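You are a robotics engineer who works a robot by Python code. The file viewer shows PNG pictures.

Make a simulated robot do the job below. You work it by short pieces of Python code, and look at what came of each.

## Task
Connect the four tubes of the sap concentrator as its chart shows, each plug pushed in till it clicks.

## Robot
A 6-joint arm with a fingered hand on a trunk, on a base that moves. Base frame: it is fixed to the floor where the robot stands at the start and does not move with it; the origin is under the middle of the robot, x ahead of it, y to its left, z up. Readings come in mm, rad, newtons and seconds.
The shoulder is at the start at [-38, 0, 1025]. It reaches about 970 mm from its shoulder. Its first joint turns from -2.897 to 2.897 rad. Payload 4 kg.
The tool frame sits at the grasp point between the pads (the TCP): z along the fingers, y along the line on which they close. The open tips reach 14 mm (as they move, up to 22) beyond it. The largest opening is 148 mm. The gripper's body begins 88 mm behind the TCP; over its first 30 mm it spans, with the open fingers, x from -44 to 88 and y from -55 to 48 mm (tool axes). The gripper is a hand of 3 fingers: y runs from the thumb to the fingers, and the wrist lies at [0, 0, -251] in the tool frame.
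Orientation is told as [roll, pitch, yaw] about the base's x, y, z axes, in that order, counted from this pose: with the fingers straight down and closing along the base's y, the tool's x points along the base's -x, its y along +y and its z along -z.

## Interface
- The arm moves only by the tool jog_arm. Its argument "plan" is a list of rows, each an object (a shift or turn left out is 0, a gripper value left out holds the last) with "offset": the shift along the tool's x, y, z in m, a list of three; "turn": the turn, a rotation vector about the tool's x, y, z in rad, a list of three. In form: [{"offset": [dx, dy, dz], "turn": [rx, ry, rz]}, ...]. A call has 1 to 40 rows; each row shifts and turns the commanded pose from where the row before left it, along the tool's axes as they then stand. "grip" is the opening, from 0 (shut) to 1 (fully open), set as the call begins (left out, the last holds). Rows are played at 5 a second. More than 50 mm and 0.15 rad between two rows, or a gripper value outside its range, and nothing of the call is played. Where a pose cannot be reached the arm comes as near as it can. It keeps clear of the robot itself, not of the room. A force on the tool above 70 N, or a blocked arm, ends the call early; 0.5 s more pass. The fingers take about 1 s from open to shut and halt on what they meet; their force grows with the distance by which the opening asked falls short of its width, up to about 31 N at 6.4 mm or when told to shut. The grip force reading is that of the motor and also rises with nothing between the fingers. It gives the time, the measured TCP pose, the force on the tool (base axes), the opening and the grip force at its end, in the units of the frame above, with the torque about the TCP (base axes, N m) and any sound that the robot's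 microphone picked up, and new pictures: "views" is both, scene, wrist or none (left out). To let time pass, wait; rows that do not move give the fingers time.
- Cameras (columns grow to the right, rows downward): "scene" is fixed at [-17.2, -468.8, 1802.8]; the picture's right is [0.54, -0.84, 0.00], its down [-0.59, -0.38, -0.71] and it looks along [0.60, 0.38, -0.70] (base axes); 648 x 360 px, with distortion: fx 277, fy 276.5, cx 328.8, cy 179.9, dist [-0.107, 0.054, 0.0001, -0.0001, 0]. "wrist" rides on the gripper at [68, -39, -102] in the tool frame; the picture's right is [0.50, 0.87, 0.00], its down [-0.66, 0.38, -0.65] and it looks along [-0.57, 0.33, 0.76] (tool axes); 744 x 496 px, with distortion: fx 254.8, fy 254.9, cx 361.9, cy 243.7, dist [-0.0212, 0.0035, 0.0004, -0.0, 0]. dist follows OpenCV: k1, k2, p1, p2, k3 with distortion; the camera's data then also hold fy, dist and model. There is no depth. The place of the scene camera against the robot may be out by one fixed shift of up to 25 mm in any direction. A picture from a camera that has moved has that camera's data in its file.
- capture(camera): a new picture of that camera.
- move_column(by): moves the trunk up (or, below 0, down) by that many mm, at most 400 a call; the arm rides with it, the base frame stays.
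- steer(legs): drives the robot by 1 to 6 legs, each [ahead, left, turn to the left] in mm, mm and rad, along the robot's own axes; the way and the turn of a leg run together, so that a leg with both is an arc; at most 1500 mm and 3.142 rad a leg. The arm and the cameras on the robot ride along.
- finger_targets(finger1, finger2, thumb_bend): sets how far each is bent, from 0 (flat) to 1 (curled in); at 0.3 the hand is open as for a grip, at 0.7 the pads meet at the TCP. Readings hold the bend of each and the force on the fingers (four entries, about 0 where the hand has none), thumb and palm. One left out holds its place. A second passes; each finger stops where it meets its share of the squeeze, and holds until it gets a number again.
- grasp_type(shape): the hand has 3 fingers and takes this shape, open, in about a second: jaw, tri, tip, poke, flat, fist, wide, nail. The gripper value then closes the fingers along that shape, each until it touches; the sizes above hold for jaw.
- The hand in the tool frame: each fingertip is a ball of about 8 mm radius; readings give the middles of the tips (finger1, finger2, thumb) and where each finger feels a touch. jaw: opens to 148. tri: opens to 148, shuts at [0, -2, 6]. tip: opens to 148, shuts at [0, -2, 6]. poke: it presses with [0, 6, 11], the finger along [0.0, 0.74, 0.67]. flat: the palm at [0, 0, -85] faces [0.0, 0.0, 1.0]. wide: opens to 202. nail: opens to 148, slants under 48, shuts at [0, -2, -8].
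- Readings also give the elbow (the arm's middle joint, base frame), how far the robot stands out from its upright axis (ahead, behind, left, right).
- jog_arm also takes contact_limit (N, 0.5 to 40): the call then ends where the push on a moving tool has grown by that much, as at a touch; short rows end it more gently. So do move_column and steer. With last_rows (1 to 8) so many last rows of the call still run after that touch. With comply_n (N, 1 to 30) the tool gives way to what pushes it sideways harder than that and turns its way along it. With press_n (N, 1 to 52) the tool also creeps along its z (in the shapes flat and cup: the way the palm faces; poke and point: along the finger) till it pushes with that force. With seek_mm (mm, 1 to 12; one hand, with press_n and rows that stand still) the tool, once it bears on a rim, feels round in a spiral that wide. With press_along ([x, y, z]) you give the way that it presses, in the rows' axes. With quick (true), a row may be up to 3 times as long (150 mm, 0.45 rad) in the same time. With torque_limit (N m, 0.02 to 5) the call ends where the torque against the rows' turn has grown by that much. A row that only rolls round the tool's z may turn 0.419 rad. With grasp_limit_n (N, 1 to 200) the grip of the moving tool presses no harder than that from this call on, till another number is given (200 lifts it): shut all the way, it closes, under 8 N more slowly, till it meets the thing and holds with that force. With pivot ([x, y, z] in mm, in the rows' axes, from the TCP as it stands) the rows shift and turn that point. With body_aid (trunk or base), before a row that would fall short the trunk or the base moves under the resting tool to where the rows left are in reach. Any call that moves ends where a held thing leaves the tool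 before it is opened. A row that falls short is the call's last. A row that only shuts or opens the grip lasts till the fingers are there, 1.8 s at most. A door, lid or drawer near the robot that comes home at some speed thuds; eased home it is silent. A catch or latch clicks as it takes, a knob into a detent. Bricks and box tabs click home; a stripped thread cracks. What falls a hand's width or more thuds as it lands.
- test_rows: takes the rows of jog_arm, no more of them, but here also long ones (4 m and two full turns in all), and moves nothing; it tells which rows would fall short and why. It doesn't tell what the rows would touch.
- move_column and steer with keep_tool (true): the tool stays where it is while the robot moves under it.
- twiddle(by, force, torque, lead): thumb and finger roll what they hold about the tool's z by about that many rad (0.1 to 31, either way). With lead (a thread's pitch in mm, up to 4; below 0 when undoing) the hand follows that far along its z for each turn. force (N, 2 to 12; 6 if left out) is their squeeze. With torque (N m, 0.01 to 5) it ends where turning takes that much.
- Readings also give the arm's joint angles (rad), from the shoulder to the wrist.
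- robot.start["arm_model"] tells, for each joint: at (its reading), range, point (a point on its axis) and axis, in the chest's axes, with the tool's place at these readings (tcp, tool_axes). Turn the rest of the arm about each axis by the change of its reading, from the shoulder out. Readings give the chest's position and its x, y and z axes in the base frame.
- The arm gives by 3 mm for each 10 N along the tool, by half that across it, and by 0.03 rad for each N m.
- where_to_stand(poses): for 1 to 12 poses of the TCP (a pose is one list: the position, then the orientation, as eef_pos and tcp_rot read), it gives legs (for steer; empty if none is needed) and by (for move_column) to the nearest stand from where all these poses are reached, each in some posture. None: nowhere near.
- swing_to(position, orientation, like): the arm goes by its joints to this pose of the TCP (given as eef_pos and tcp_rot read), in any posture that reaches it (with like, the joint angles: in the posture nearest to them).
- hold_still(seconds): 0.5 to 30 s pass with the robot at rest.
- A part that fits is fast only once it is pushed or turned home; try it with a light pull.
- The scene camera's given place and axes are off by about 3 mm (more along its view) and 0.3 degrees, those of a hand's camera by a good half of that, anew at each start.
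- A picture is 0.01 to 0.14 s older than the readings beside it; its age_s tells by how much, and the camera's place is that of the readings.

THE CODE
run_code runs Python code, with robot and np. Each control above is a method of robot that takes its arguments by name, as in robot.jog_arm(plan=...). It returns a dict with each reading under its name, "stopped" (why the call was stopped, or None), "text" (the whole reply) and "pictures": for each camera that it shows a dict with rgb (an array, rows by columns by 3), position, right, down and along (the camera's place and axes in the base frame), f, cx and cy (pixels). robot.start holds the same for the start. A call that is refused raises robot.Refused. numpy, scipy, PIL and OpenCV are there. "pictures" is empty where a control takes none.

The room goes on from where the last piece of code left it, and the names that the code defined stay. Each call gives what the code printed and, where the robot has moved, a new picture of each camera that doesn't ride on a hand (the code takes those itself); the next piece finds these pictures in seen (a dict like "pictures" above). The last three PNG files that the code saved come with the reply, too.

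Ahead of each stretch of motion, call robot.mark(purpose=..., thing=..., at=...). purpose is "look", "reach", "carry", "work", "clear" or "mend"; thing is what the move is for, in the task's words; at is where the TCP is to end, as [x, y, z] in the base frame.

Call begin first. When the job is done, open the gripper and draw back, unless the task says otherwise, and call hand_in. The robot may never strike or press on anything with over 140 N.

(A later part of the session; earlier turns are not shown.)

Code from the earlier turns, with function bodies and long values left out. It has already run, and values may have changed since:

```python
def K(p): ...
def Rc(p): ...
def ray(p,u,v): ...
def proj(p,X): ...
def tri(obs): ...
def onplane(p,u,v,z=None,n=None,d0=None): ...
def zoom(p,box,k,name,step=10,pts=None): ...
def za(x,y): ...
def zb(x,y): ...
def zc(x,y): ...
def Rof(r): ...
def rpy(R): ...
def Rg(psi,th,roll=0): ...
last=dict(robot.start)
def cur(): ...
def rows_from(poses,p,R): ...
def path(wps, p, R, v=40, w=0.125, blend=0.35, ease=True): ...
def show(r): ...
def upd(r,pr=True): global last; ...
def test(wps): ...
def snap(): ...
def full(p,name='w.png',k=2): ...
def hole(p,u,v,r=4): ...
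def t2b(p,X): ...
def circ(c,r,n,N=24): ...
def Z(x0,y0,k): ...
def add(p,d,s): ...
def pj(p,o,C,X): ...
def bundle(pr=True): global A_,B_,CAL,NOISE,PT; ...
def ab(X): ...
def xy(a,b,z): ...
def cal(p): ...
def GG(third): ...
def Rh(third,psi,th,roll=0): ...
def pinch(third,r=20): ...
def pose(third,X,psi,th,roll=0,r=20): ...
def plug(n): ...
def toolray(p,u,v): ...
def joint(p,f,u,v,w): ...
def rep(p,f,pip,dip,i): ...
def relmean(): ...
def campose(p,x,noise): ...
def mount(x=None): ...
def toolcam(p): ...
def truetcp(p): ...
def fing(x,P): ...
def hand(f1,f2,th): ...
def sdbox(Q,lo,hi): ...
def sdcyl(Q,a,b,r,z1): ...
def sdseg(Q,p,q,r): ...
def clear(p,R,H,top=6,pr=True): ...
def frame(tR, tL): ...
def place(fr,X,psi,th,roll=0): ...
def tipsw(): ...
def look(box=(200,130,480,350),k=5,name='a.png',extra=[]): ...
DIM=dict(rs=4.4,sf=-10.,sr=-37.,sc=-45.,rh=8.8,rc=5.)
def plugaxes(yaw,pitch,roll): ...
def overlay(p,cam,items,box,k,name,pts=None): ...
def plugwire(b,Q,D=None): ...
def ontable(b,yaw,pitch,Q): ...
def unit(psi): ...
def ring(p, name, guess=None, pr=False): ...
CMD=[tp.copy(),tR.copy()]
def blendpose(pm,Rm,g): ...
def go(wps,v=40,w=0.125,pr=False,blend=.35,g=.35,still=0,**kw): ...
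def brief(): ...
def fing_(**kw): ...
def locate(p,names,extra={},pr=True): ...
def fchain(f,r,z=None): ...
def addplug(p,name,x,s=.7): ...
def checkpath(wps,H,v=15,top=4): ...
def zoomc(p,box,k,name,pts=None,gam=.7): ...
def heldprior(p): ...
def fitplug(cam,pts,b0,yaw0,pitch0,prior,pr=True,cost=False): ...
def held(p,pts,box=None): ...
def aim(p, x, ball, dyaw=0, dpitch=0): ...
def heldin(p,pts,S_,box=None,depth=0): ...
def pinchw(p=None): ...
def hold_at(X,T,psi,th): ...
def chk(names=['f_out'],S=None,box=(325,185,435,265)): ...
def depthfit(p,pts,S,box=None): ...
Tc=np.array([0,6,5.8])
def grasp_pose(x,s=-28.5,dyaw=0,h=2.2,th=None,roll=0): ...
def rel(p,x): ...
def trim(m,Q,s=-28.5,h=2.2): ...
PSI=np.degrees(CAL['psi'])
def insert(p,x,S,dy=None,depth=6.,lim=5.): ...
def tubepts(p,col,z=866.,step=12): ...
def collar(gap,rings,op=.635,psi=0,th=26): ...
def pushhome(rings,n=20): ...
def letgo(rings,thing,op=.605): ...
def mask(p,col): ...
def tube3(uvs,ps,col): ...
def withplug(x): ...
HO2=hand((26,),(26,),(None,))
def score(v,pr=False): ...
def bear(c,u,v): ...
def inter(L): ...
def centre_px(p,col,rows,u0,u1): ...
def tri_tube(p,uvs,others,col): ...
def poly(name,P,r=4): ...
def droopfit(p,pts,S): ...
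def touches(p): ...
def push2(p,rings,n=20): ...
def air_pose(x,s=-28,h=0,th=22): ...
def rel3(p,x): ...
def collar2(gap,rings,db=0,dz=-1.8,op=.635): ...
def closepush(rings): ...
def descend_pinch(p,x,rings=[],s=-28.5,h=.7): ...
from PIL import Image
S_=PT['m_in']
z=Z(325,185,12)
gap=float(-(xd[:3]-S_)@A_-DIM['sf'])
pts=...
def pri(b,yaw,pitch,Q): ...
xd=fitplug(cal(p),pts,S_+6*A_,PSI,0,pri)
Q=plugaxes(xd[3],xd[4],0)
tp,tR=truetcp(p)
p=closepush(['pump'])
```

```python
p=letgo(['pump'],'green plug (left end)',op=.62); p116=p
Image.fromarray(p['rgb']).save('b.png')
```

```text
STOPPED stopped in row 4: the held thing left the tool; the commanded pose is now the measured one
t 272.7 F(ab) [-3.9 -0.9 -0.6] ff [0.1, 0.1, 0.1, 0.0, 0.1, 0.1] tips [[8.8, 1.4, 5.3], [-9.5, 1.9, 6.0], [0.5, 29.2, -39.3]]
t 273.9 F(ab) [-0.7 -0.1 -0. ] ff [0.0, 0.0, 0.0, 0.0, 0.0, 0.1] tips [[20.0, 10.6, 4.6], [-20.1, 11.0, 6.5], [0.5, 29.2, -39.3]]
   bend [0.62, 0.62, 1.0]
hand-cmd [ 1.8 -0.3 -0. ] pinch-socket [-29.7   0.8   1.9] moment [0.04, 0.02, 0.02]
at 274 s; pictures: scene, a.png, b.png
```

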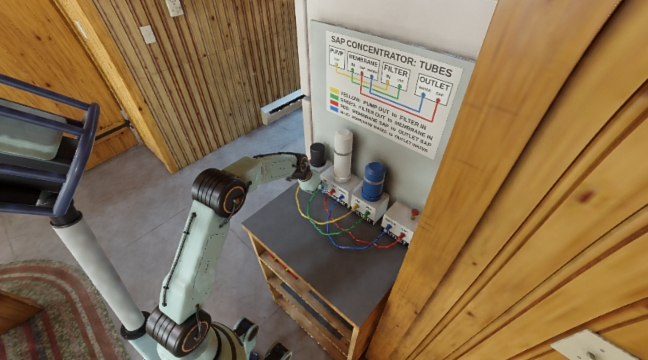

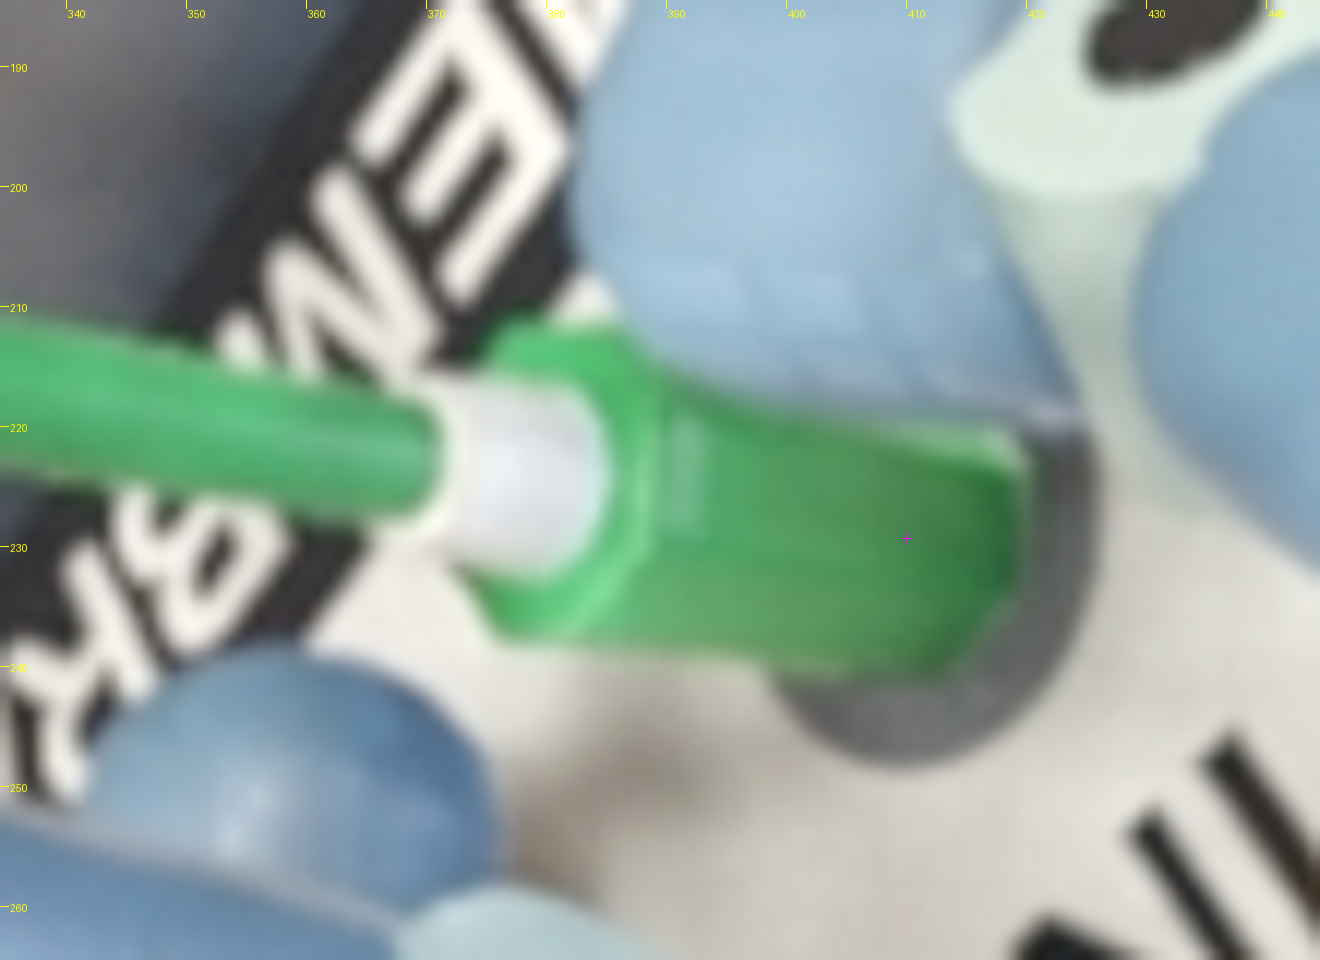

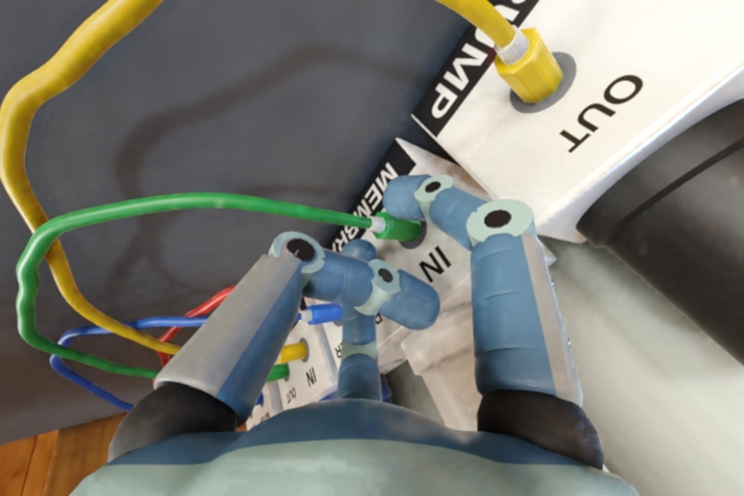

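```python
pa,Ra=CMD[0].copy(),CMD[1].copy()
w1=[(pa-8*A_+[0,0,16],Ra),(pa-45*A_+[0,0,75],Ra)]
w2=[(pa-110*A_-15*B_+[0,0,115],Ra),(pa-190*A_-40*B_+[0,0,135],Ra)]
checkpath(w1+w2,HO2)
r=robot.test_rows(plan=rows_from(w1+w2,*CMD)); print(r['text'][:300])
if 'every row is in reach' in r['text']:
    robot.mark(purpose='clear',thing='sap concentrator',at=list(w2[-1][0]))
    go(w1,v=18,g=0)
    go(w2,v=26,g=0,grip=1.0)
    p=snap(); p117=p
    Image.fromarray(p['rgb']).resize((1488,992),Image.LANCZOS).save('a.png')
    s=robot.capture(camera='scene')['pictures']['scene']
    Image.fromarray(s['rgb']).crop((270,20,470,270)).resize((1000,1250),Image.LANCZOS).save('b.png')
```

```text
[(14.6, 'f2', 'rl1'), (19.9, 'f2', 'red_0'), (23.8, 'f2', 'memb'), (24.7, 'f1', 'pump')]
every row is in reach
fingertips at the last pose, as now bent (base frame): [[465.0, 24.0, 1059.0], [459.0, -16.0, 1058.0], [459.0, 5.0, 1107.0]]
err [-2.   1.1  0.1] [ 2.6 -2.5 -1. ] t 275.8 F(ab) [-0.  -0.4  0.3] ff [0.0, 0.0, 0.0, 0.1, 0.0, 0.0] tips [[20.0, 10.6, 4.6], [-20.1, 11.0, 6.5], [0.5, 29.2, -39.3]]
err [ 0.6 -0.1 -0.6] [ 2.3 -4.4 -2. ] t 277.8 F(ab) [-0.8 -0.3  0.2] ff [0.0, 0.1, 0.0, 0.1, 0.1, 0.0] tips [[71.9, 41.4, 5.5], [-71.0, 40.7, 5.9], [-0.2, -82.2, 5.9]]
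at 278 s; pictures: scene, a.png, b.png
```

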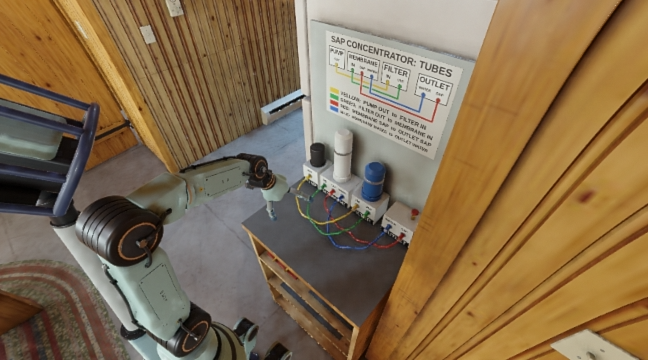

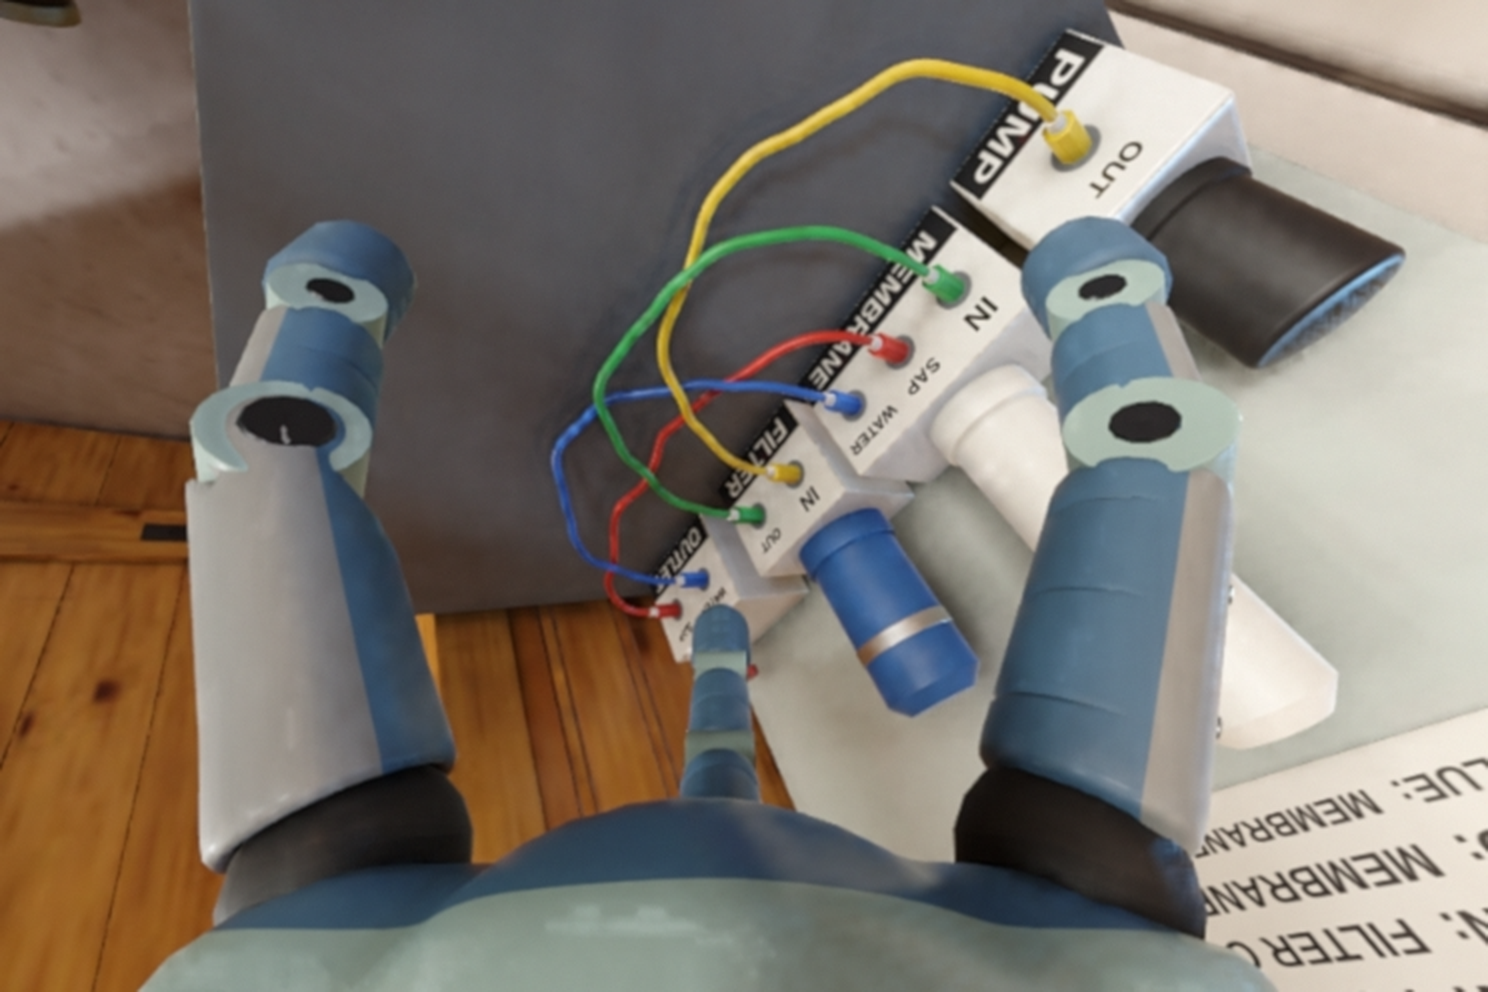

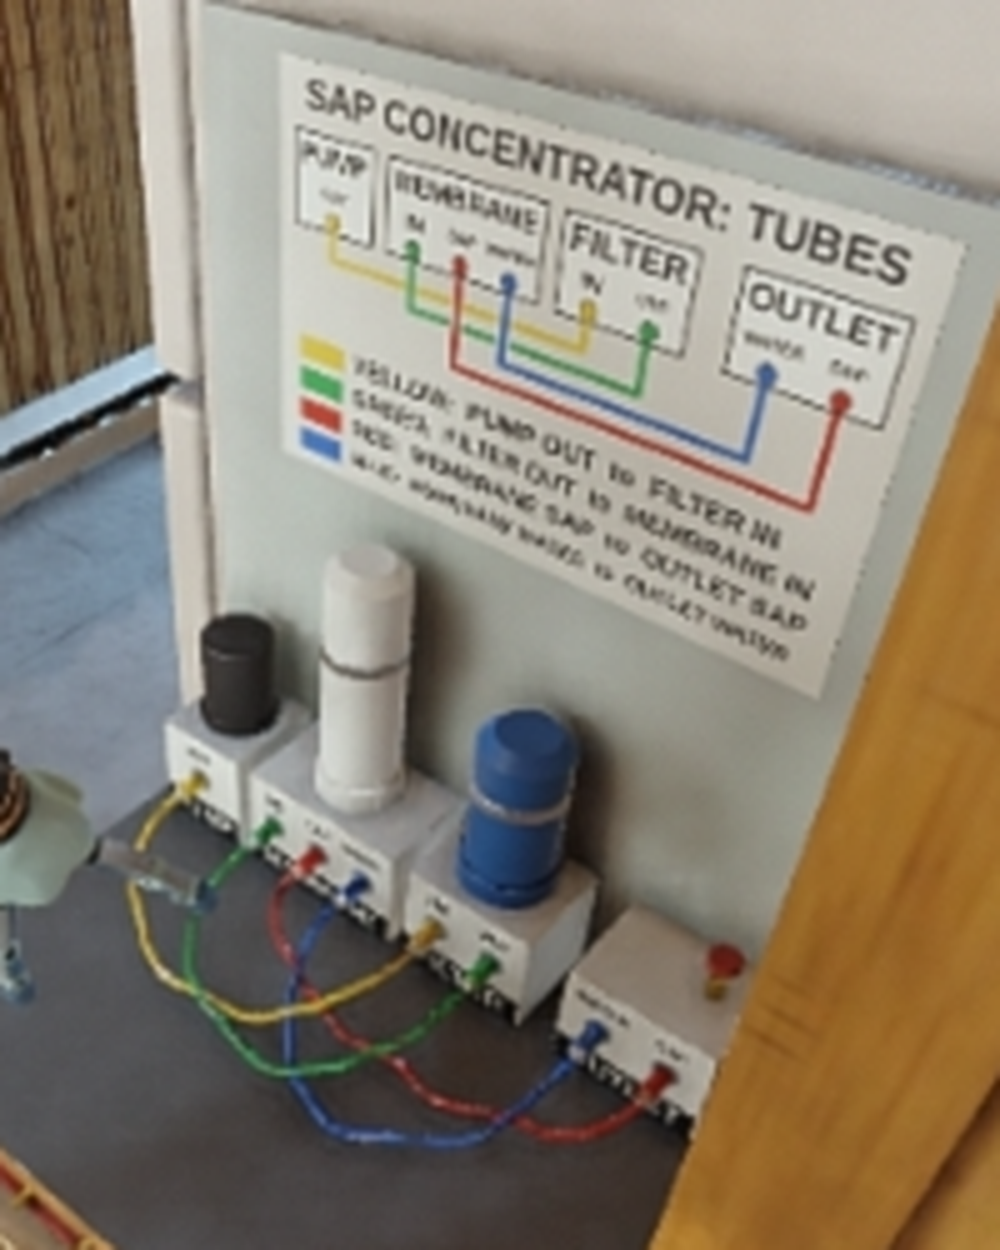

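```python
p=p117
try: locate(p,['pump','m_in','m_sap','m_wat'])
except Exception as e: print(e)
C=cal(p); tiles=[]
for n in ['pump','m_in','m_sap','m_wat','f_in','f_out','o_wat','o_sap']:
    uv=proj(C,[PT[n]-18*A_])[0]; r=28 if n in('pump',) else 20 if n[0]=='m' else 16
    box=(int(uv[0]-r),int(uv[1]-r),int(uv[0]+r),int(uv[1]+r))
    overlay(p,C,[(PT[n]+10.5*A_,plugaxes(PSI,0,0))],box,10,'t.png')
    tiles.append(Image.open('t.png').convert('RGB').resize((380,380)))
W=Image.new('RGB',(1520,760))
for i,t_ in enumerate(tiles): W.paste(t_,(380*(i%4),380*(i//4)))
W.save('a.png')
```

```text
loc [ 0.1  0.6 -0.1] [ 0.4 -0.   1.2] res [-0.2 -0.2 -0.  -0.1  0.2  0.2  0.4 -0.2]
at 278 s; pictures: t.png, a.png
```

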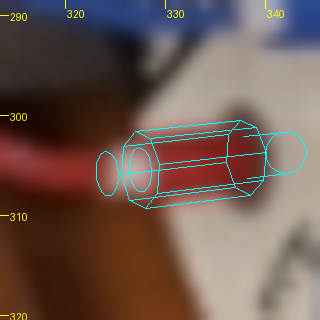

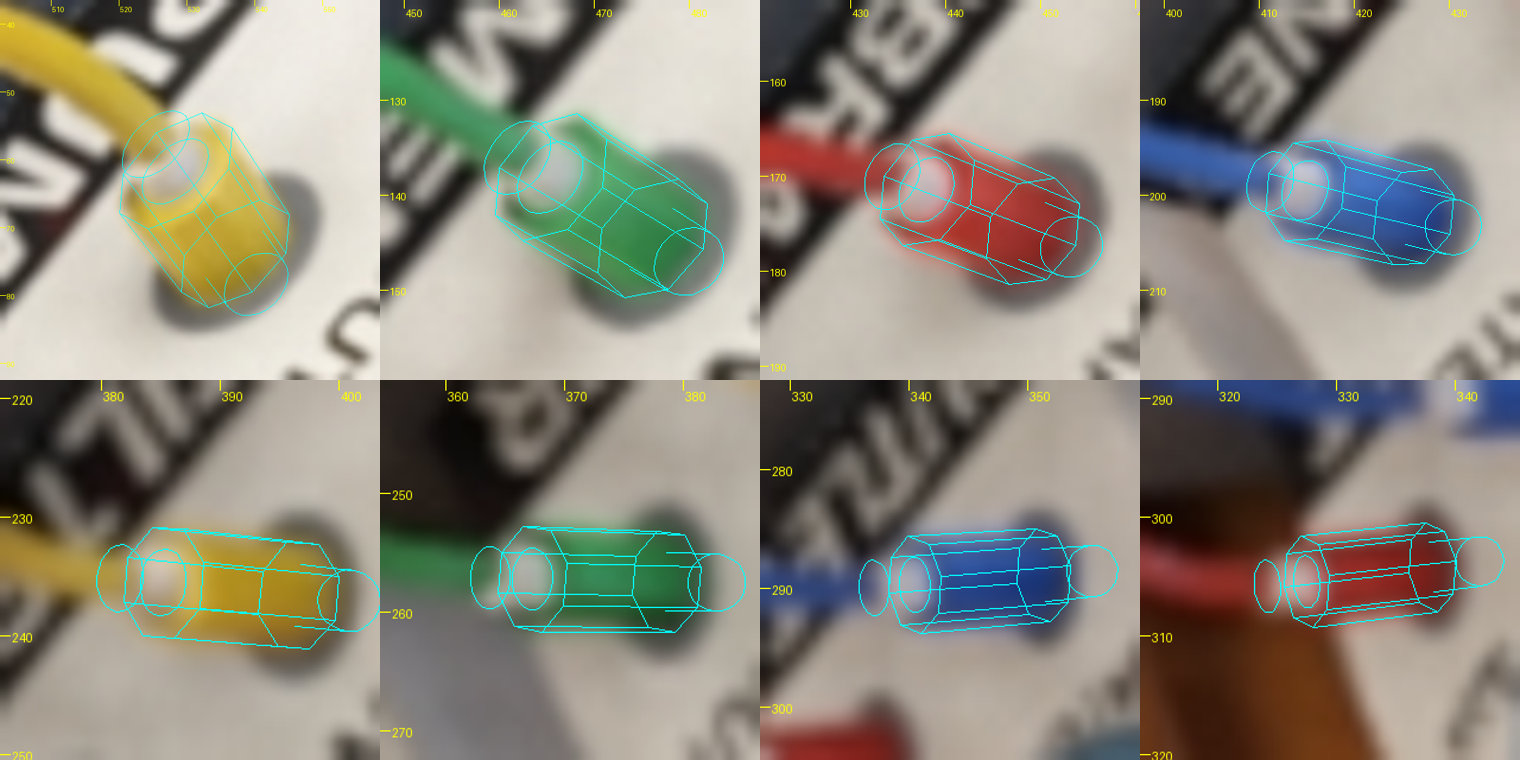

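Request:
hand_in()

```text
Handed in.
```

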